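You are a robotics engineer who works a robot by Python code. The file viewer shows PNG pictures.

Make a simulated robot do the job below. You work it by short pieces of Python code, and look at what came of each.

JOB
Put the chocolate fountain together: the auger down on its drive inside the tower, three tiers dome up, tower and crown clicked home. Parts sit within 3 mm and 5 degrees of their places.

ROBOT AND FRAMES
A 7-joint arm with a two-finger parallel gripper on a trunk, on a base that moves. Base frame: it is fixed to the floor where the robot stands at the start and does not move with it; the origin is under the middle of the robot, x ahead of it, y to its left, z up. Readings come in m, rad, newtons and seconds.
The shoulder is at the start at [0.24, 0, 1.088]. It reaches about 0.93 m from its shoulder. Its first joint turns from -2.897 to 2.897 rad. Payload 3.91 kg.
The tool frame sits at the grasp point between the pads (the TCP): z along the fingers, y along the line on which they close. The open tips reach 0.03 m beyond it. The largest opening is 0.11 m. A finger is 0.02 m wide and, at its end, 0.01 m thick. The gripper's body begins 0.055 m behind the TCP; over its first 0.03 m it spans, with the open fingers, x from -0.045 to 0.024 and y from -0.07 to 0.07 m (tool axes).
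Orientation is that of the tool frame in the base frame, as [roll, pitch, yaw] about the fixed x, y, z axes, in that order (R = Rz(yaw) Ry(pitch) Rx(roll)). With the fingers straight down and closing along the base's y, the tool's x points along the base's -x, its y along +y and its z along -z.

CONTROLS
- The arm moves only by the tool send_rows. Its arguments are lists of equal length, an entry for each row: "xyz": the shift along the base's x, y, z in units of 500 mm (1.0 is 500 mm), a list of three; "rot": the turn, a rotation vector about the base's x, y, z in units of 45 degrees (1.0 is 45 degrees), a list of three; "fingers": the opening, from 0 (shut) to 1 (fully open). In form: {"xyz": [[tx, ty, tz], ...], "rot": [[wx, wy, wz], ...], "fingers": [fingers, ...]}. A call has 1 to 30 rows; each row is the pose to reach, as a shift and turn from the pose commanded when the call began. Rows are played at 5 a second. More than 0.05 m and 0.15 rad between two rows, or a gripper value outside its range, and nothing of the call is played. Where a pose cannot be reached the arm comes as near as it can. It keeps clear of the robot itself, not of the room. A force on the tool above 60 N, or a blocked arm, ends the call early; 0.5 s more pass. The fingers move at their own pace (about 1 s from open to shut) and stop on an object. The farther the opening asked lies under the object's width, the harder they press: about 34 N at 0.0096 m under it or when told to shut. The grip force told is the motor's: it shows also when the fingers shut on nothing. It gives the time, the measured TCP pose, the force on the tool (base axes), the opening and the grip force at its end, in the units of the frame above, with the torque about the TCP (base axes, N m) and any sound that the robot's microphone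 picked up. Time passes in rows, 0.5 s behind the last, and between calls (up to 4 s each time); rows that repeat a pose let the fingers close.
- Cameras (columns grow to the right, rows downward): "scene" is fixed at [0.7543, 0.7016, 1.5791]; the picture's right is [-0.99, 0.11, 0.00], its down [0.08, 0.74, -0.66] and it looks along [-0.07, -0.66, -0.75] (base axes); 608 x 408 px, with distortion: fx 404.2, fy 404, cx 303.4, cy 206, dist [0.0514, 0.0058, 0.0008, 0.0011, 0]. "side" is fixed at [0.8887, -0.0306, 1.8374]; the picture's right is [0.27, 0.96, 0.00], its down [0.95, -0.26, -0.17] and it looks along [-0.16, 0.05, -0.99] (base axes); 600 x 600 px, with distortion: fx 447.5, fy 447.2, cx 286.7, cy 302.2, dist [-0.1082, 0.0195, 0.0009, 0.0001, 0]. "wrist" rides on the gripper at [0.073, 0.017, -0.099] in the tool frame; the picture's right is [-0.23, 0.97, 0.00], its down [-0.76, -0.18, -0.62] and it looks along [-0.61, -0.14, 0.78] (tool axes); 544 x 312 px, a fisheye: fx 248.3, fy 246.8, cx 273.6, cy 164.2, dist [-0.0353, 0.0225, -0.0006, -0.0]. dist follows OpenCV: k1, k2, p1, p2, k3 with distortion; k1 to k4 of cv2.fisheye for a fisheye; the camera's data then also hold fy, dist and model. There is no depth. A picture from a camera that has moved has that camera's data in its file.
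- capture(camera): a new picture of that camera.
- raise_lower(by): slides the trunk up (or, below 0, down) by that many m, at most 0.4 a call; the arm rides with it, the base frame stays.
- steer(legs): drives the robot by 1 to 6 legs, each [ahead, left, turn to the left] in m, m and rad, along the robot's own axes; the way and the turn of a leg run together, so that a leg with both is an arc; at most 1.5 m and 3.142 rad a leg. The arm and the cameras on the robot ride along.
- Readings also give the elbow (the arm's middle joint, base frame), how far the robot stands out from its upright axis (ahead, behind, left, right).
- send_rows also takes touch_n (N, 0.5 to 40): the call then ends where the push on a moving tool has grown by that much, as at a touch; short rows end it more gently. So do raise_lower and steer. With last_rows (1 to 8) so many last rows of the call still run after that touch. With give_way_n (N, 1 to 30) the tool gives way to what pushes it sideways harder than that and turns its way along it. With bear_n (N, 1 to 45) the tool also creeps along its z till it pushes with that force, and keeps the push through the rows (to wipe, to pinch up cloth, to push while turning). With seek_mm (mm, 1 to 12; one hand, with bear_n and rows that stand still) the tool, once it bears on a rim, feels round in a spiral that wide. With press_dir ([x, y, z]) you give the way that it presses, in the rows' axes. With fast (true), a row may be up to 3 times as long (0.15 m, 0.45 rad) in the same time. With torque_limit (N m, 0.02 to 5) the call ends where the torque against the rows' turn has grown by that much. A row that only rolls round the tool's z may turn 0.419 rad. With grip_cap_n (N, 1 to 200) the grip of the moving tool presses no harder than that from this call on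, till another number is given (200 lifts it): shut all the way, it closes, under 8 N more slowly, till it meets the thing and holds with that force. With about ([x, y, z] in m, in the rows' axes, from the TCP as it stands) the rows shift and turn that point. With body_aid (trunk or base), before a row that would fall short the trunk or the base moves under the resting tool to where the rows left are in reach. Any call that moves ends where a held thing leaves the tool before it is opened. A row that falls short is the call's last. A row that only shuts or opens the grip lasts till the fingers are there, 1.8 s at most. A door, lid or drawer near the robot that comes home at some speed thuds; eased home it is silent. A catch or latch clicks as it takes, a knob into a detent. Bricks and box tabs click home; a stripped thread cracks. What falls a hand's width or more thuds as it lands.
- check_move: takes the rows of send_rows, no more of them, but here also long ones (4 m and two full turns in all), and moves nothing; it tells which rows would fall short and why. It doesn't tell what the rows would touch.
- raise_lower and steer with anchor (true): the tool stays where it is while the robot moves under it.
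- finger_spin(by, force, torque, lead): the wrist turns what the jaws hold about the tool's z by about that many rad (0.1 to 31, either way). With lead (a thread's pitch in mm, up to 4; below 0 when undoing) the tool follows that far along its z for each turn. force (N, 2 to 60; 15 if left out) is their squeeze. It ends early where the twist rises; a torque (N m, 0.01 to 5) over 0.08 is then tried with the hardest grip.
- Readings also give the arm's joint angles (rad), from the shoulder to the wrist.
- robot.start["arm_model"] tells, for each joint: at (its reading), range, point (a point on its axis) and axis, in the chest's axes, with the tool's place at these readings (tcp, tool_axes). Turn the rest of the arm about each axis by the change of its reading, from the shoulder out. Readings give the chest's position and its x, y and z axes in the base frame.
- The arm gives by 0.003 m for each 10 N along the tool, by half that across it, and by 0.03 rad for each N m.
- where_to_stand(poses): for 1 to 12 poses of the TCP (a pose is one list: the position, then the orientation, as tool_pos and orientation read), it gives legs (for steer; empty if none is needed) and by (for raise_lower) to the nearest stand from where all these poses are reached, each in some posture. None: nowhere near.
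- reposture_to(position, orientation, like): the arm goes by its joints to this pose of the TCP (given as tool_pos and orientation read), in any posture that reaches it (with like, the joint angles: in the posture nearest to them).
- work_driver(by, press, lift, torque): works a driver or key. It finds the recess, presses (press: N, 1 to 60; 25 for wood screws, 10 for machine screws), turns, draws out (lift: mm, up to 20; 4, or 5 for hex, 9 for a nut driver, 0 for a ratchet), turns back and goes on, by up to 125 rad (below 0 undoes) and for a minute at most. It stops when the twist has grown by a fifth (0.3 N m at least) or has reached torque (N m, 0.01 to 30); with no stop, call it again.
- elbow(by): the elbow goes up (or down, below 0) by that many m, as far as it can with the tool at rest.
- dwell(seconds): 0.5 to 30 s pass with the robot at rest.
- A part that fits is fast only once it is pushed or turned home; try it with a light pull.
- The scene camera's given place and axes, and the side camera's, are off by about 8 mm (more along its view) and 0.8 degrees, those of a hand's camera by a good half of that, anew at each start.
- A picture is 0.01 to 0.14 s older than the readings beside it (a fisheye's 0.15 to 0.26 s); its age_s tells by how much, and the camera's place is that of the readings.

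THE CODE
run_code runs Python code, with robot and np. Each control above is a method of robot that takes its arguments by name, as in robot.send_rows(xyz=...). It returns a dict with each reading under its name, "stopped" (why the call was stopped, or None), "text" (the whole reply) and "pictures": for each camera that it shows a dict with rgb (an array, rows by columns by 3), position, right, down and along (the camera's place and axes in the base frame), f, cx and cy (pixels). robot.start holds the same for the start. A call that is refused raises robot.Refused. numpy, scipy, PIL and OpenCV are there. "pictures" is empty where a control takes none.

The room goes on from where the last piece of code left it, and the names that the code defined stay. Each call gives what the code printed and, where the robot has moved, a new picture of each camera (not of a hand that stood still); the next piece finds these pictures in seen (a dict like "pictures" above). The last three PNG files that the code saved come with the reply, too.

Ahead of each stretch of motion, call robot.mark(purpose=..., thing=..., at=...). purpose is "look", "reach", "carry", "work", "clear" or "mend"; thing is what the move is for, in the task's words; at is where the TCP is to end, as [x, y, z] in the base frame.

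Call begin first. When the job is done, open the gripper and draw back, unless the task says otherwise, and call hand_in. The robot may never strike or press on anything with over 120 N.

Request:
begin()

```text
The code runs in /workdir/runs/start0.
time: 0.0
tool_pos: [0.5156, -0.3131, 1.072]
orientation: [-3.142, 0.001, 3.141]
contact_force: [0.4, 0.3, -0.5]
torque: [0.01, -0.02, 0.0]
finger_gap: 0.1101
grasp_force: 0.1
joint angles: [-0.208, 1.885, 1.262, 1.969, 1.157, 1.719, 1.3]
elbow: [0.5814, 0.037, 1.2124]
trunk travel left (down, up): [-0.603, 0.079]
robot x, y, heading: [0.002, -0.0041, 0.002]
stands out: [0.649, 0.34, 0.34, 0.383]
chest position: [0.1398, 0.0006, 1.0901]
chest axes: [[1.0, 0.0, 0.0], [0.0, 1.0, 0.0], [0.0, 0.0, 1.0]]
at 0 s; pictures: scene, wrist, side
```

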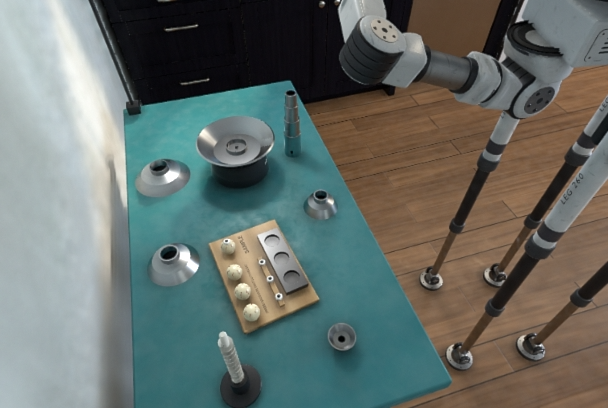

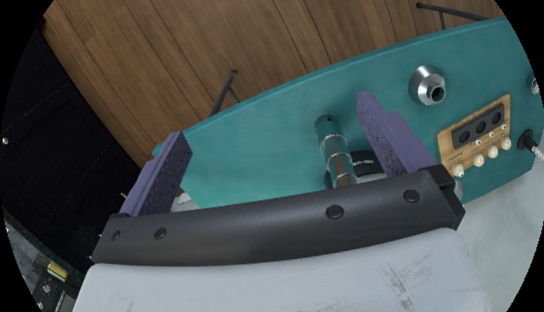

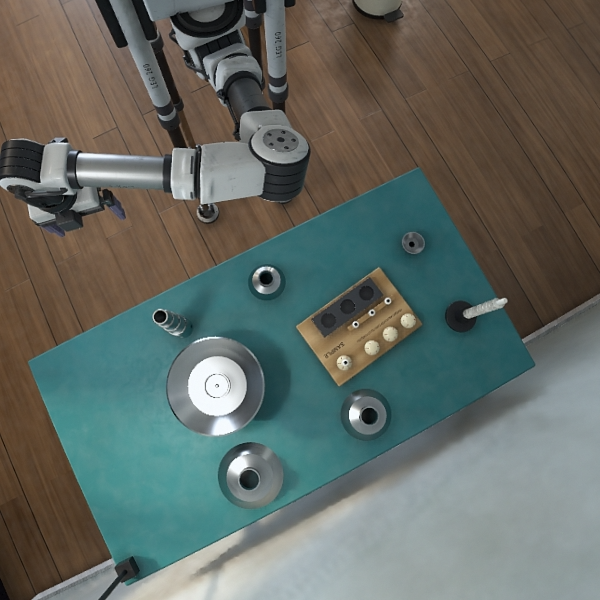

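```python
import cv2, os
from PIL import Image
print(robot.start.keys())
print(robot.start['text'])
print(robot.start['arm_model'])
P=robot.start['pictures']
for k,v in P.items():
    print(k,{a:(b if a!='rgb' else b.shape) for a,b in v.items()})
def crop(p,x0,y0,x1,y1,s,name):
    im=p['rgb'][y0:y1,x0:x1]
    im=cv2.resize(im,None,fx=s,fy=s,interpolation=cv2.INTER_CUBIC)
    Image.fromarray(im).save(name)
crop(P['scene'],120,70,400,408,4,'a.png')
crop(P['side'],130,220,540,520,3,'b.png')
crop(P['wrist'],280,40,544,220,4,'c.png')
print(os.getcwd())
```

```text
dict_keys(['stopped', 'text', 'time', 'tool_pos', 'orientation', 'contact_force', 'torque', 'finger_gap', 'grasp_force', 'joint angles', 'elbow', 'trunk travel left (down, up)', 'robot x, y, heading', 'stands out', 'chest position', 'chest axes', 'pictures', 'arm_model'])
time: 0.0
tool_pos: [0.5156, -0.3131, 1.072]
orientation: [-3.142, 0.001, 3.141]
contact_force: [0.4, 0.3, -0.5]
torque: [0.01, -0.02, 0.0]
finger_gap: 0.1101
grasp_force: 0.1
joint angles: [-0.208, 1.885, 1.262, 1.969, 1.157, 1.719, 1.3]
elbow: [0.5814, 0.037, 1.2124]
trunk travel left (down, up): [-0.603, 0.079]
robot x, y, heading: [0.002, -0.0041, 0.002]
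stands out: [0.649, 0.34, 0.34, 0.383]
chest position: [0.1398, 0.0006, 1.0901]
chest axes: [[1.0, 0.0, 0.0], [0.0, 1.0, 0.0], [0.0, 0.0, 1.0]]
{'at': [-0.20787, 1.88478, 1.26135, 1.96856, 1.15768, 1.71863, 1.30062], 'range': [[-2.86234, 2.86234], [-1.15192, 2.16421], [-2.56563, 2.56563], [0.03491, 2.56563], [-2.86234, 2.86234], [-2.00713, 2.00713], [-3.00197, 3.00197]], 'point': [[0.1, 0.0, 0.1], [0.1, 0.0, 0.0], [0.2005, 0.0212, 0.0334], [0.4387, 0.0371, 0.1214], [0.44, -0.0793, 0.1524], [0.3753, -0.3127, 0.1885], [0.3753, -0.3127, 0.1185]], 'axis': [[0.0, 0.0, -1.0], [0.2063, -0.9785, 0.0], [0.9307, 0.1962, 0.3088], [0.3506, -0.2373, -0.9059], [-0.2642, -0.9531, 0.1474], [0.9637, -0.2671, -0.0001], [-0.0001, -0.0001, -1.0]], 'slides': [False, False, False, False, False, False, False], 'tcp': [0.3753, -0.3127, -0.0165], 'tool_axes': [[-1.0, 0.0002, 0.0001], [0.0002, 1.0, -0.0001], [-0.0001, -0.0001, -1.0]]}
scene {'position': array([0.7543, 0.7016, 1.5791]), 'right': array([-0.9941,  0.1089,  0.    ]), 'down': array([ 0.0814,  0.7432, -0.6641]), 'along': array([-0.0723, -0.6601, -0.7477]), 'f': 404.2, 'cx': 303.4, 'cy': 206.0, 'fy': 404.0, 'dist': array([0.0514, 0.0058, 0.0008, 0.0011, 0.    ]), 'model': 'radial', 'age_s': 0.057, 'rgb': (408, 608, 3)}
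wrist {'position': array([ 0.4417, -0.2946,  1.1706]), 'right': array([2.265e-01, 9.740e-01, 4.000e-04]), 'down': array([ 0.7621, -0.1775,  0.6227]), 'along': array([ 0.6066, -0.1408, -0.7824]), 'f': 248.3, 'cx': 273.6, 'cy': 164.2, 'fy': 246.8, 'dist': array([-0.0353,  0.0225, -0.0006, -0.    ]), 'model': 'fisheye', 'age_s': 0.173, 'rgb': (312, 544, 3)}
side {'position': array([ 0.8887, -0.0306,  1.8374]), 'right': array([0.2671, 0.9637, 0.    ]), 'down': array([ 0.9497, -0.2632, -0.1699]), 'along': array([-0.1637,  0.0454, -0.9855]), 'f': 447.5, 'cx': 286.7, 'cy': 302.2, 'fy': 447.2, 'dist': array([-1.082e-01,  1.950e-02,  9.000e-04,  1.000e-04,  0.000e+00]), 'model': 'radial', 'age_s': 0.106, 'rgb': (600, 600, 3)}
/workdir/runs/start0
at 0 s; pictures: a.png, b.png, c.png
```

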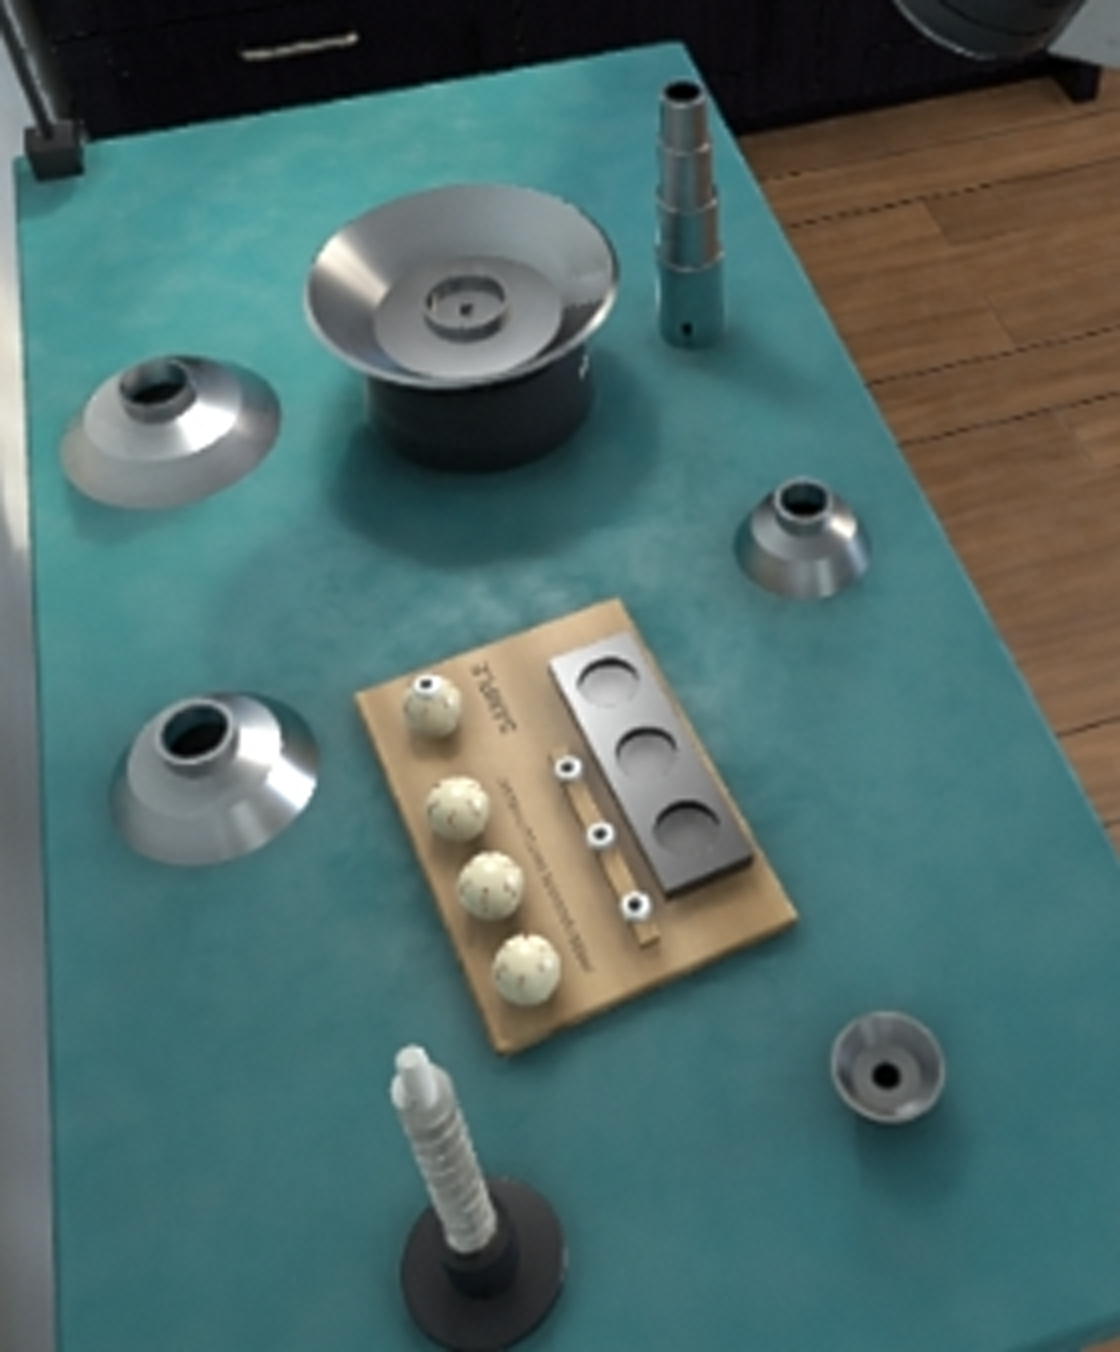

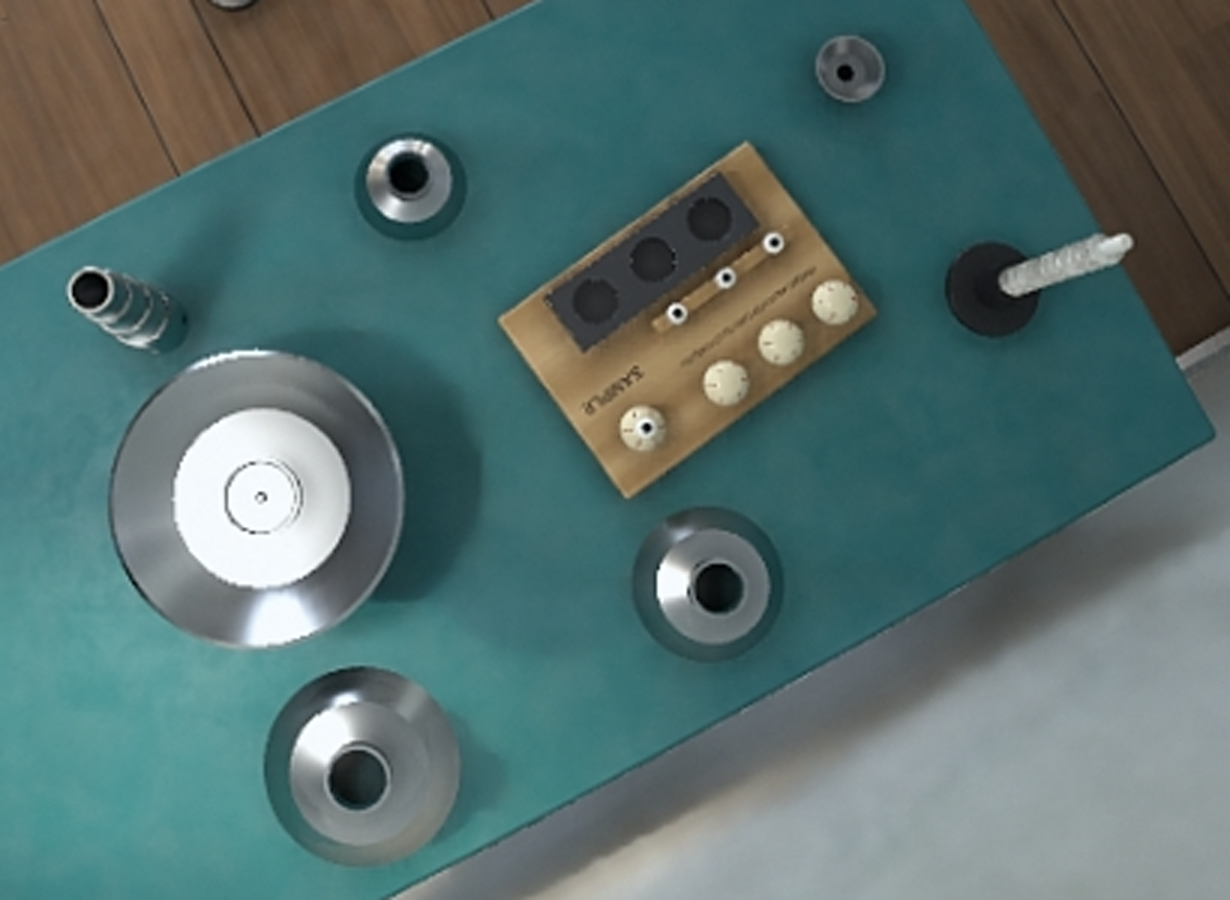

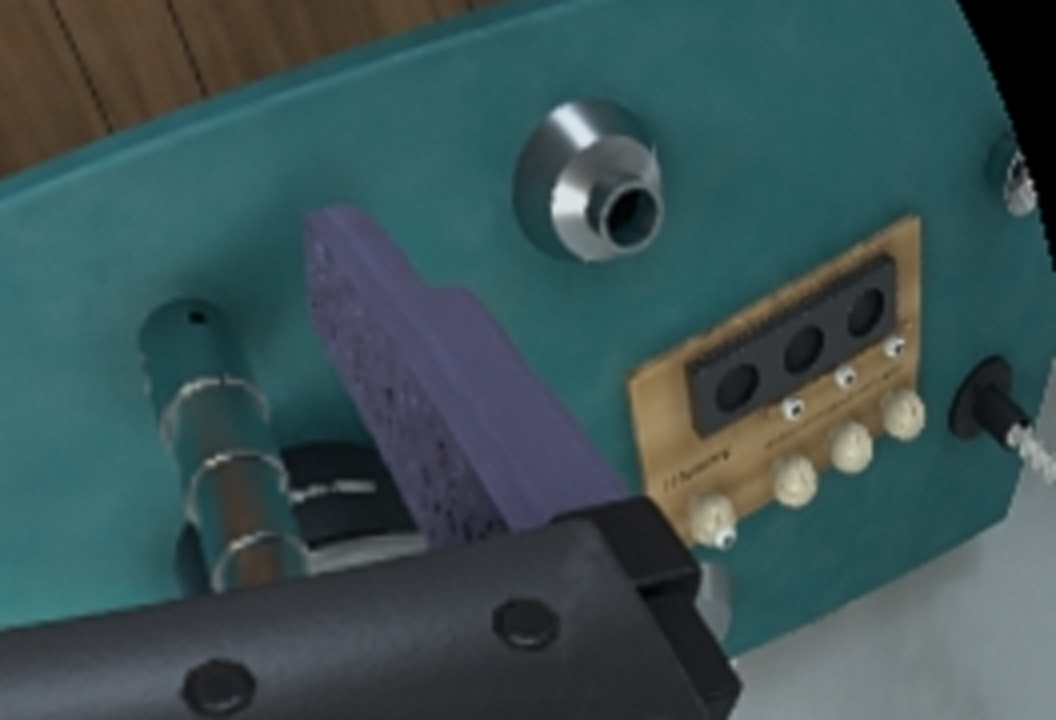

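```python
from scipy.spatial.transform import Rotation as Ro
from scipy.optimize import least_squares
def Kof(p): return np.array([[p['f'],0,p['cx']],[0,p['fy'],p['cy']],[0,0,1.]])
def Rof(p):
    R=np.array([p['right'],p['down'],p['along']],float)
    u,s,vt=np.linalg.svd(R); return u@vt
def proj(p,X):
    X=np.atleast_2d(np.asarray(X,float))
    c=(X-p['position'])@Rof(p).T
    d=p['dist']
    if p['model']=='fisheye':
        r=np.hypot(c[:,0],c[:,1])+1e-12; th=np.arctan2(r,c[:,2])
        td=th*(1+d[0]*th**2+d[1]*th**4+d[2]*th**6+d[3]*th**8)
        x=c[:,0]/r*td; y=c[:,1]/r*td
    else:
        a=c[:,0]/c[:,2]; b=c[:,1]/c[:,2]; r2=a*a+b*b
        k=1+d[0]*r2+d[1]*r2**2+d[4]*r2**3
        x=a*k+2*d[2]*a*b+d[3]*(r2+2*a*a); y=b*k+d[2]*(r2+2*b*b)+2*d[3]*a*b
    return np.c_[p['f']*x+p['cx'],p['fy']*y+p['cy']]
def ray(p,uv):
    uv=np.asarray(uv,float).reshape(-1,1,2)
    if p['model']=='fisheye':
        n=cv2.fisheye.undistortPoints(uv,Kof(p),np.array(p['dist'],float).reshape(4,1))
    else: n=cv2.undistortPoints(uv,Kof(p),np.array(p['dist'],float))
    n=n.reshape(-1,2); d=np.c_[n,np.ones(len(n))]@Rof(p)
    return d/np.linalg.norm(d,axis=1)[:,None]
def onz(p,uv,z):
    d=ray(p,uv); t=(z-p['position'][2])/d[:,2]; return p['position']+d*t[:,None]
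def tri(obs):
    A=np.zeros((3,3));b=np.zeros(3)
    for p,uv in obs:
        d=ray(p,uv)[0];M=np.eye(3)-np.outer(d,d);A+=M;b+=M@p['position']
    X=np.linalg.solve(A,b)
    return X,[np.round(proj(p,X)[0]-uv,1) for p,uv in obs]
def zoom(p,cx,cy,w,h,s,curves=(),grid=10,gain=1.0):
    x0=int(round(cx-w/2));y0=int(round(cy-h/2))
    M=np.array([[s,0,-(x0-0.5)*s-0.5],[0,s,-(y0-0.5)*s-0.5]],float)
    im=cv2.warpAffine(p['rgb'],M,(w*s,h*s),flags=cv2.INTER_CUBIC)
    if gain!=1: im=(255*(im/255.)**(1/gain)).astype(np.uint8)
    im=np.ascontiguousarray(im)
    if grid:
        for x in range((x0//grid+1)*grid,x0+w,grid):
            X=int(M[0,0]*x+M[0,2]);cv2.line(im,(X,0),(X,6),(255,255,0),1);cv2.putText(im,str(x),(X-12,18),0,0.35,(255,255,0),1)
            for y in range((y0//grid+1)*grid,y0+h,grid):
                Y=int(M[1,1]*y+M[1,2]); cv2.circle(im,(X,Y),1,(255,255,0),-1)
        for y in range((y0//grid+1)*grid,y0+h,grid):
            Y=int(M[1,1]*y+M[1,2]);cv2.line(im,(0,Y),(6,Y),(255,255,0),1);cv2.putText(im,str(y),(8,Y+4),0,0.35,(255,255,0),1)
    cols=[(255,0,0),(0,255,0),(255,0,255),(255,160,0),(0,200,255)]
    for i,c in enumerate(curves):
        uv=proj(p,c)@M[:,:2].T+M[:,2]
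        for q in uv:
            if np.all(np.abs(q)<1e4): cv2.circle(im,(int(round(q[0])),int(round(q[1]))),1 if len(uv)>1 else 3,cols[i%5],-1)
    return im
def save(ims,name,ncol=None):
    if isinstance(ims,np.ndarray): ims=[ims]
    ncol=ncol or len(ims)
    H=max(i.shape[0] for i in ims);W=max(i.shape[1] for i in ims)
    nr=(len(ims)+ncol-1)//ncol
    out=np.zeros((H*nr,W*ncol,3),np.uint8)
    for k,i in enumerate(ims): out[(k//ncol)*H:(k//ncol)*H+i.shape[0],(k%ncol)*W:(k%ncol)*W+i.shape[1]]=i
    Image.fromarray(out).save(name)
S0,T0,W0=P['scene'],P['side'],P['wrist']
save([zoom(S0,250,135,120,110,8)],'a.png')
save([zoom(T0,210,370,130,140,8)],'b.png')
save([zoom(S0,265,275,120,120,6),zoom(T0,360,325,140,130,6)],'c.png')
```

```text
at 0 s; pictures: a.png, b.png, c.png
```

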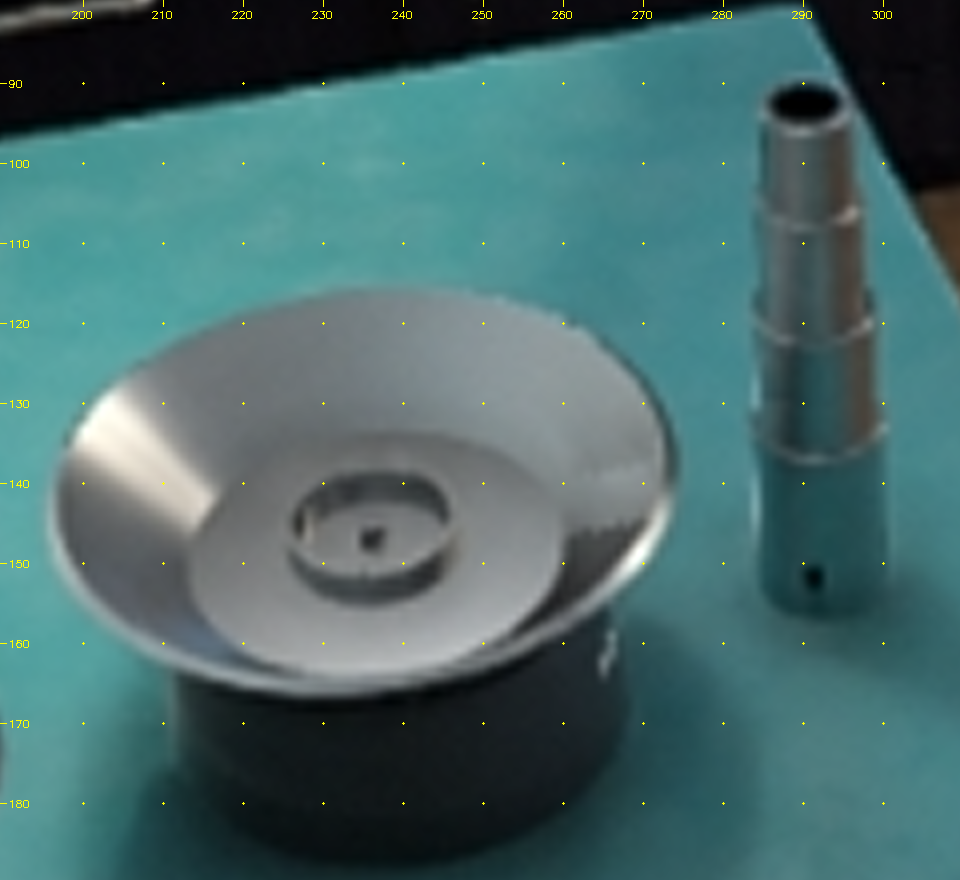

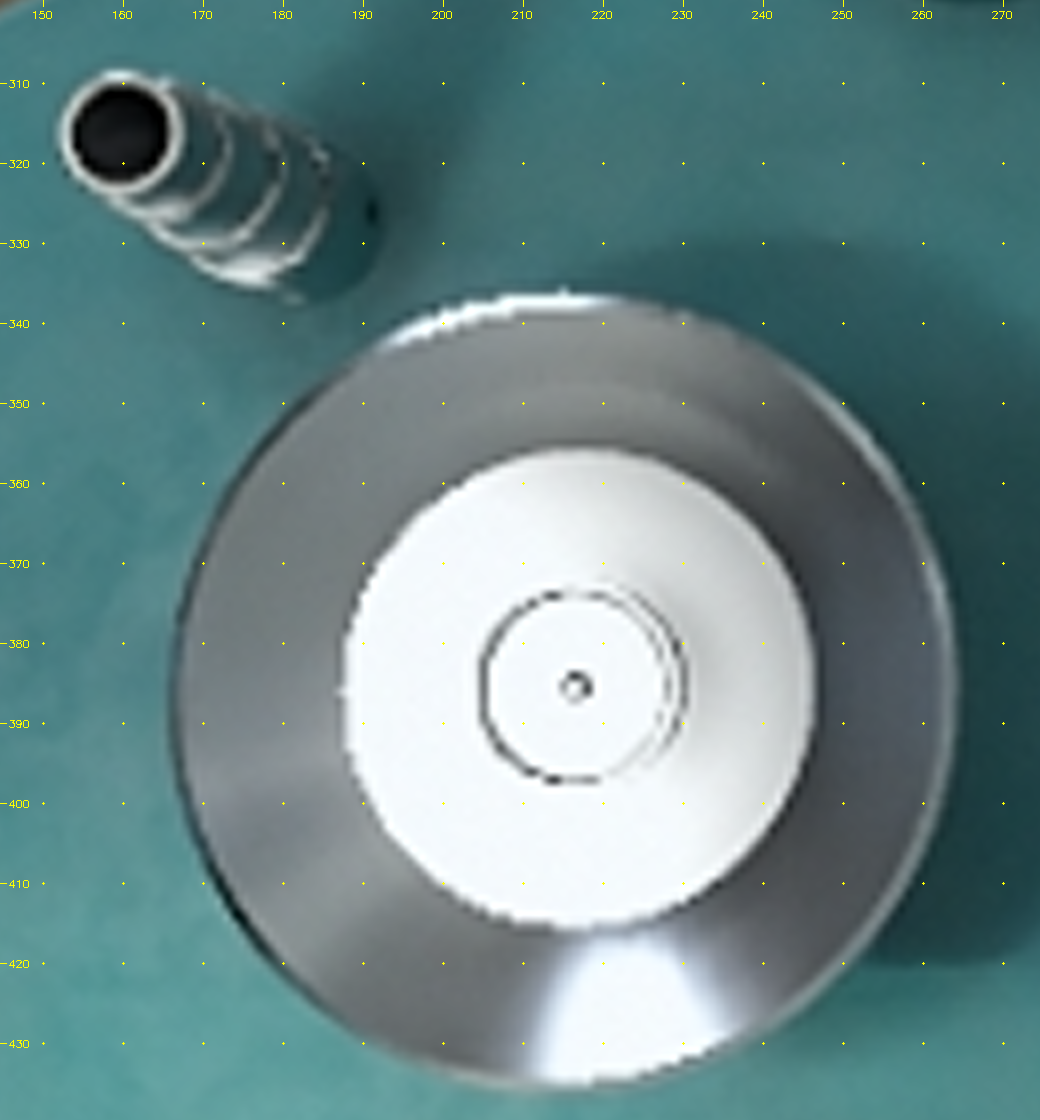

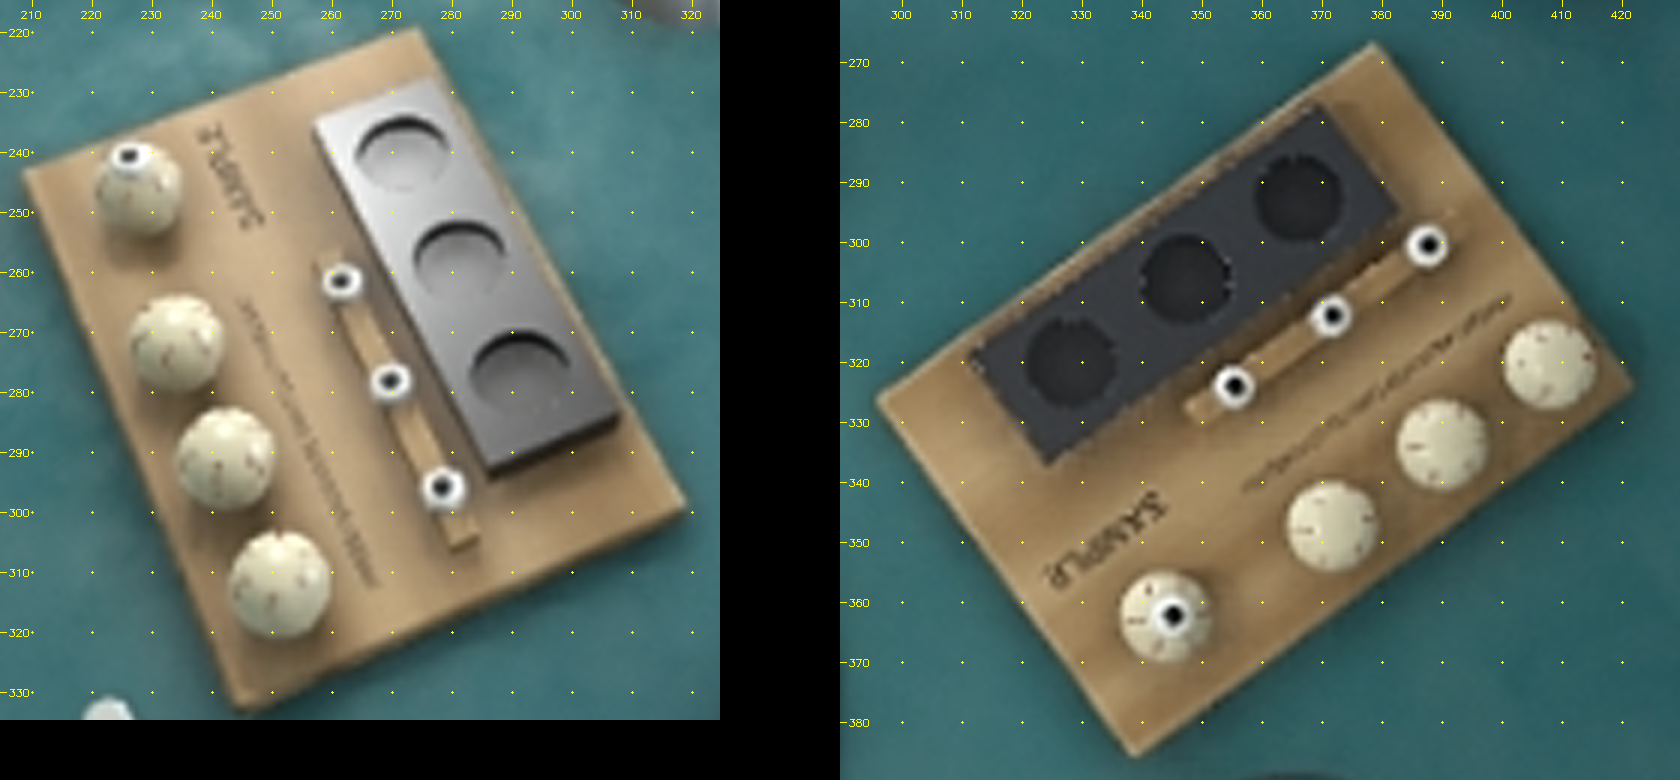

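```python
save([zoom(S0,162,178,64,56,8),zoom(S0,173,264,64,56,8),zoom(S0,320,204,64,56,8),
      zoom(T0,250,475,72,72,7),zoom(T0,366,414,64,56,8),zoom(T0,266,281,64,56,8)],'a.png',3)
save([zoom(S0,342,338,50,50,10,gain=1.3),zoom(T0,413,243,50,50,10,gain=1.3),zoom(S0,238,368,70,84,7,gain=1.3),zoom(T0,477,312,76,60,8,gain=1.3)],'b.png',2)
save([zoom(W0,345,150,90,90,8,gain=1.3),zoom(W0,474,120,140,130,7,gain=1.3)],'c.png')
```

```text
at 0 s; pictures: a.png, b.png, c.png
```

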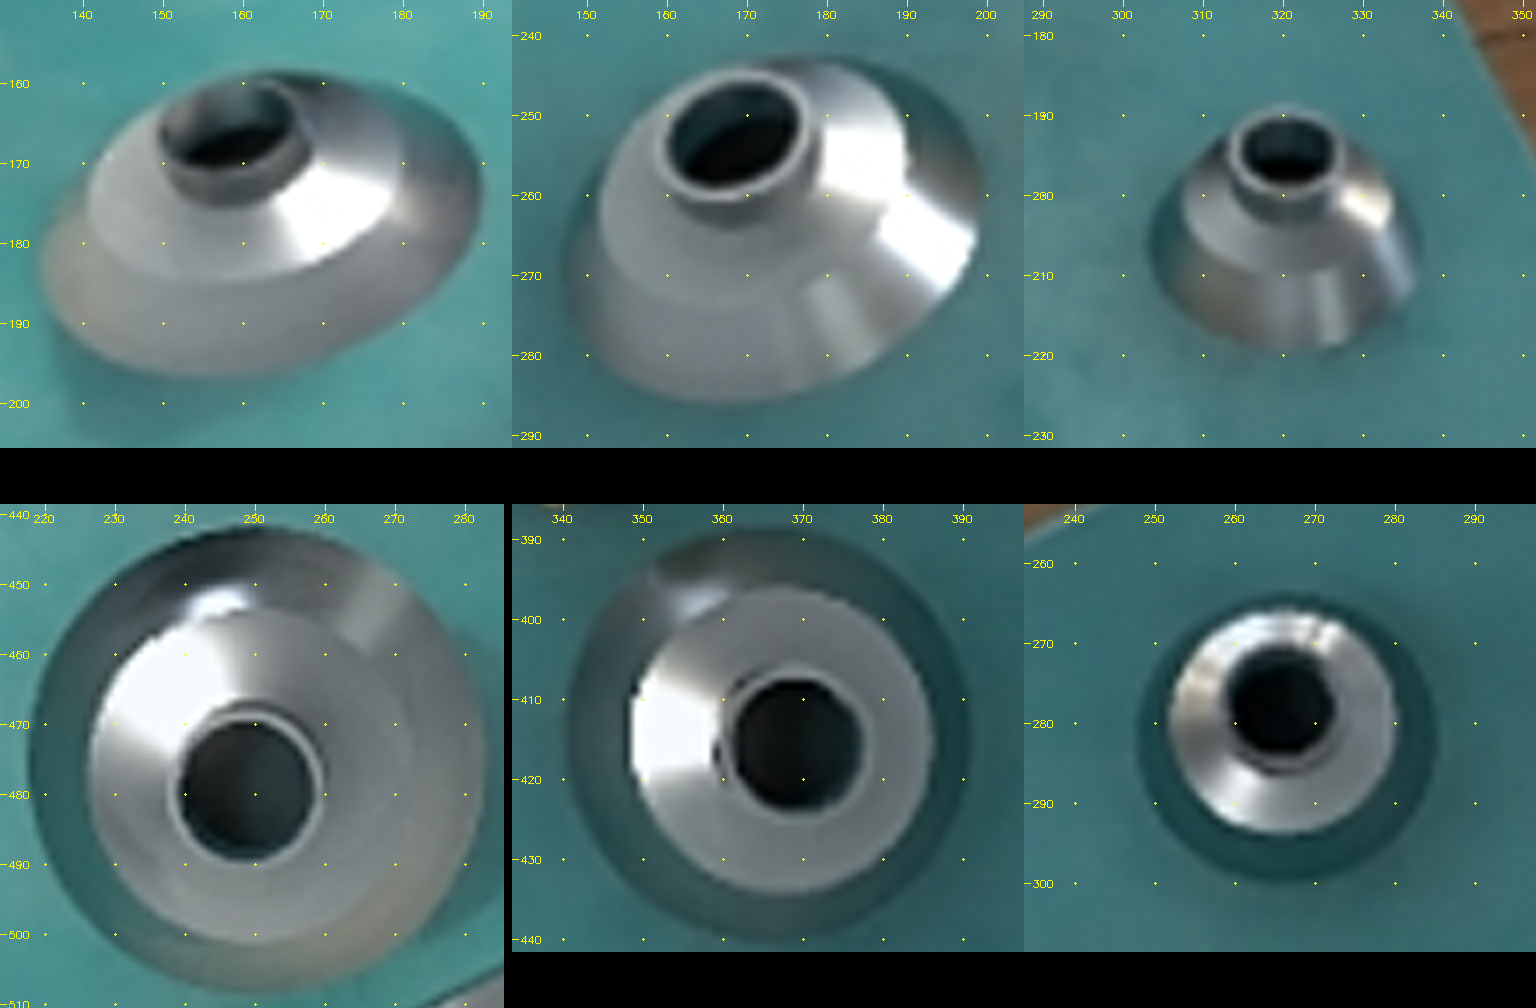

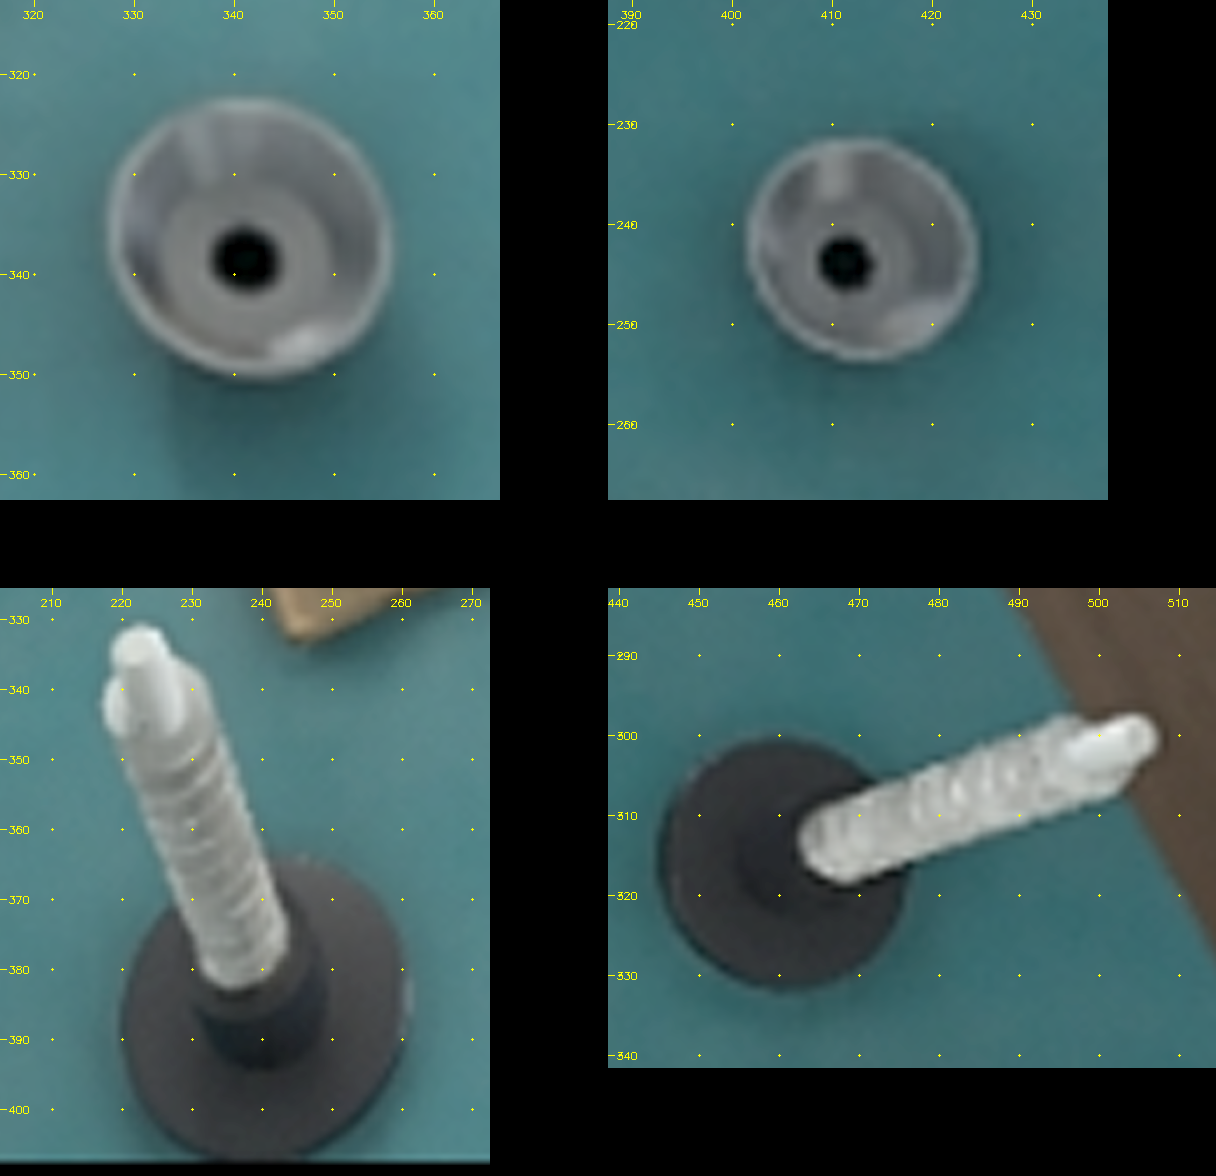

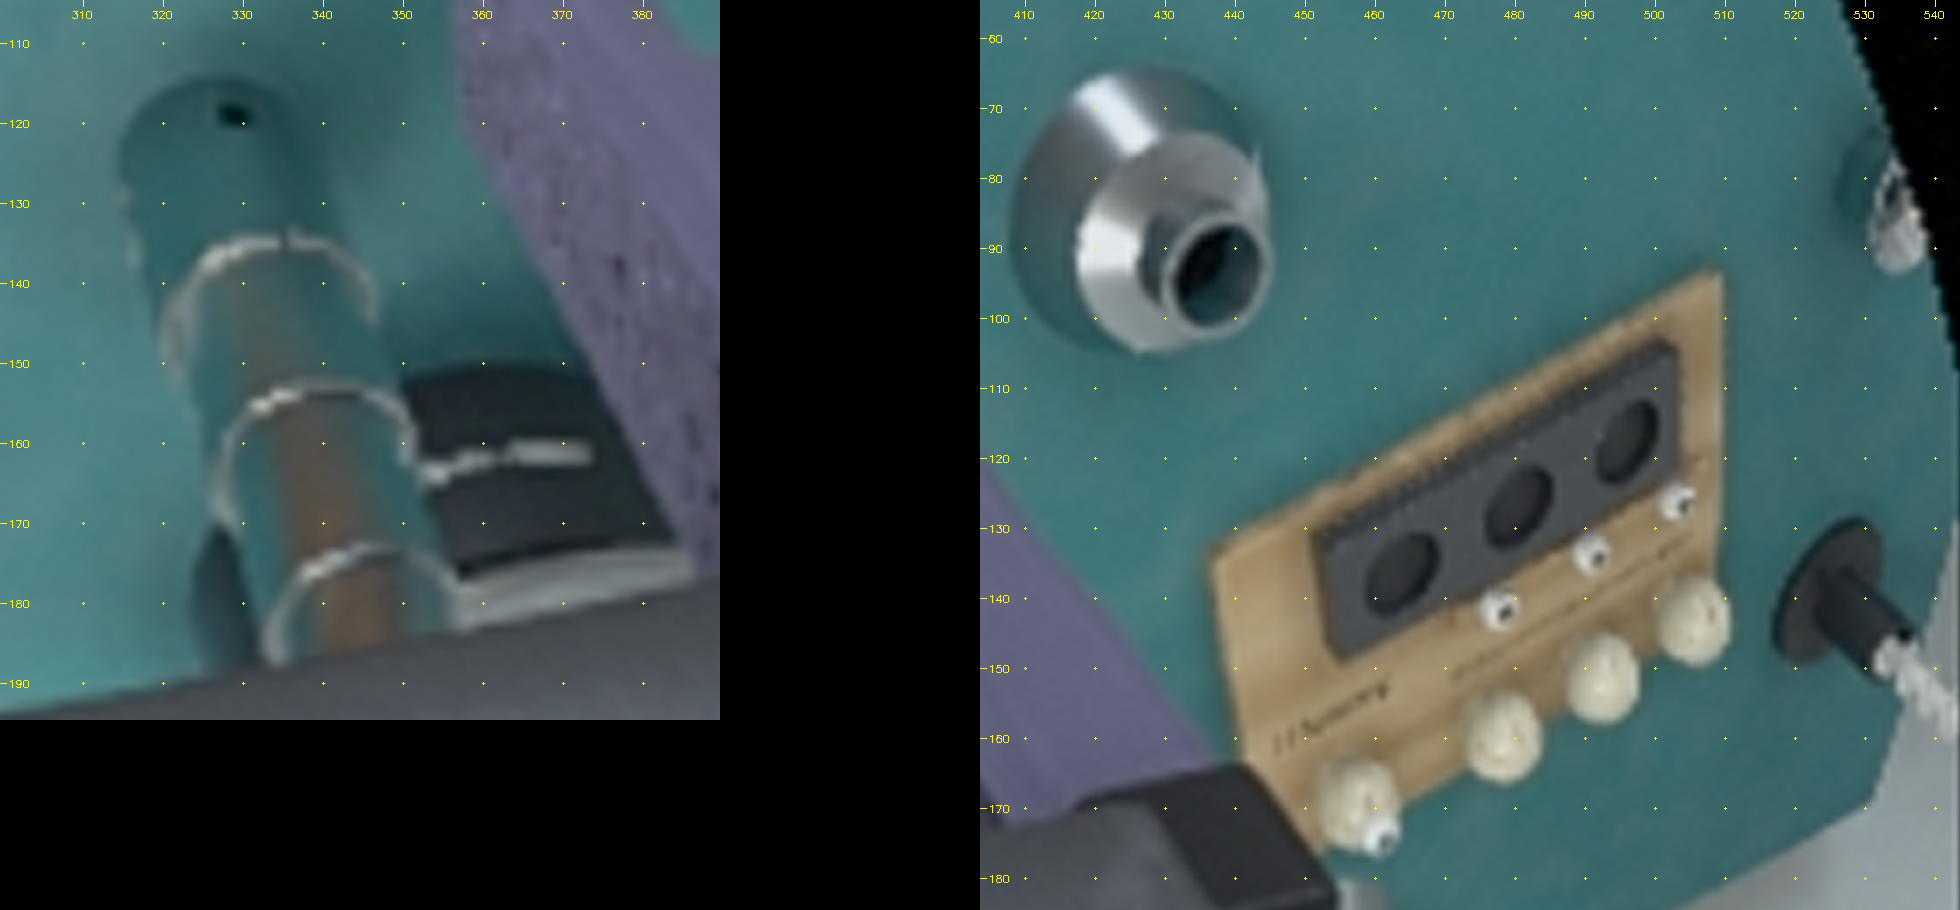

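```python
save([zoom(S0,290,84,40,40,8),zoom(S0,448,381,40,40,8),zoom(S0,128,110,40,40,8),zoom(W0,158,150,40,40,8),zoom(T0,30,362,40,40,8),zoom(T0,419,170,40,40,8),zoom(T0,533,366,40,40,8),zoom(T0,127,575,40,40,8)],'a.png',4)
def Rtool(r): return Ro.from_euler('xyz',r['orientation']).as_matrix()
r0=robot.start
R=Rtool(r0);p0=np.array(r0['tool_pos'])
tips=[p0+R@np.array([sx*0.01,sy*y,0.03]) for sx in(-1,1) for sy in (-1,1) for y in (0.055,0.065)]
save([zoom(T0,75,205,130,90,8,[np.array(tips)],gain=1.4)],'b.png')
save([zoom(W0,272,156,544,312,3,[np.array(tips)],grid=50,gain=1.2)],'c.png')
pts={'es':[(226.2,240.6),(345.3,362.2),(461.5,174.6)],'e1':[(261.5,261.3),(355.6,323.9),(478.6,141.8)],'e2':[(269.7,278.0),(371.8,312.1),(491.8,133.7)],'e3':[(278.3,295.7),(387.9,300.3),(504.0,126.4)],
'b1':[(208.3,243.2),(338.5,385.8),None],'b2':[(274.3,219),(295.5,326.2),(436,133.5)],'b3':[(319.2,298.7),(379,266.5),(509.5,92.8)],'b4':[(244.5,333),(422,323.8),None],
'ts':[(320.6,194.3),(265.8,277.2),(437.5,93.8)],'tm':[(168.6,252.4),(369.3,415.7),None],'tl':[(158.1,165.2),(248.8,479.5),None],
'ch':[(341.2,338.7),(411.4,243.9),None],'cr':[(341.6,336.3),(413.1,242.5),None],'au':[(222.5,334.3),(504.8,300.1),None],'tw':[(290.3,92.5),(159.7,316.2),None],'ring':[(235.9,145.0),(216.4,385.6),None]}
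for k,v in pts.items():
    X,e=tri([(p,u) for p,u in zip((S0,T0,W0),v) if u is not None]);print(k,X.round(4),e)
```

```text
es [0.8808 0.1054 0.795 ] [array([-2.3,  2.1]), array([-3. , -2.4]), array([0.7, 1. ])]
e1 [0.8002 0.1584 0.7723] [array([-2.4,  2. ]), array([-2.9, -2.1]), array([0.9, 0.8])]
e2 [0.7832 0.2053 0.7714] [array([-2.4,  2. ]), array([-2.8, -2.1]), array([0.8, 0.8])]
e3 [0.7666 0.2521 0.7711] [array([-2.5,  2. ]), array([-2.7, -1.8]), array([0.8, 0.6])]
b1 [0.9302 0.0819 0.7664] [array([-2.7,  0.5]), array([-1.3, -2.6])]
b2 [0.7634 0.018  0.755 ] [array([-2.5,  2.1]), array([-3.3, -2.6]), array([1.2, 0.9])]
b3 [0.6763 0.2609 0.7546] [array([-2.7,  2.2]), array([-2.8, -2. ]), array([1.1, 0.5])]
b4 [0.8437 0.3224 0.7609] [array([-2.9,  0.8]), array([-1.2, -2.3])]
ts [ 0.6369 -0.0206  0.7959] [array([-2.8,  1.8]), array([-3.2, -2.1]), array([ 2.1, -0.3])]
tm [1.0123 0.1262 0.8034] [array([-3. ,  0.5]), array([-1.5, -2.6])]
tl [ 1.0725 -0.1722  0.8098] [array([-2.9,  0.3]), array([-1.5, -3.2])]
ch [0.6447 0.3597 0.7674] [array([-3. ,  0.9]), array([-0.9, -2.4])]
cr [0.645  0.3603 0.7804] [array([-3.1,  0.9]), array([-0.9, -2.5])]
au [0.8532 0.4252 0.9863] [array([-3.6,  0.9]), array([-1.4, -2.4])]
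tw [ 0.6951 -0.2411  0.9692] [array([-3.3,  1. ]), array([-1.6, -4.3])]
ring [ 0.8535 -0.1831  0.8528] [array([-3. ,  0.6]), array([-1.5, -3.6])]
at 0 s; pictures: a.png, b.png, c.png
```

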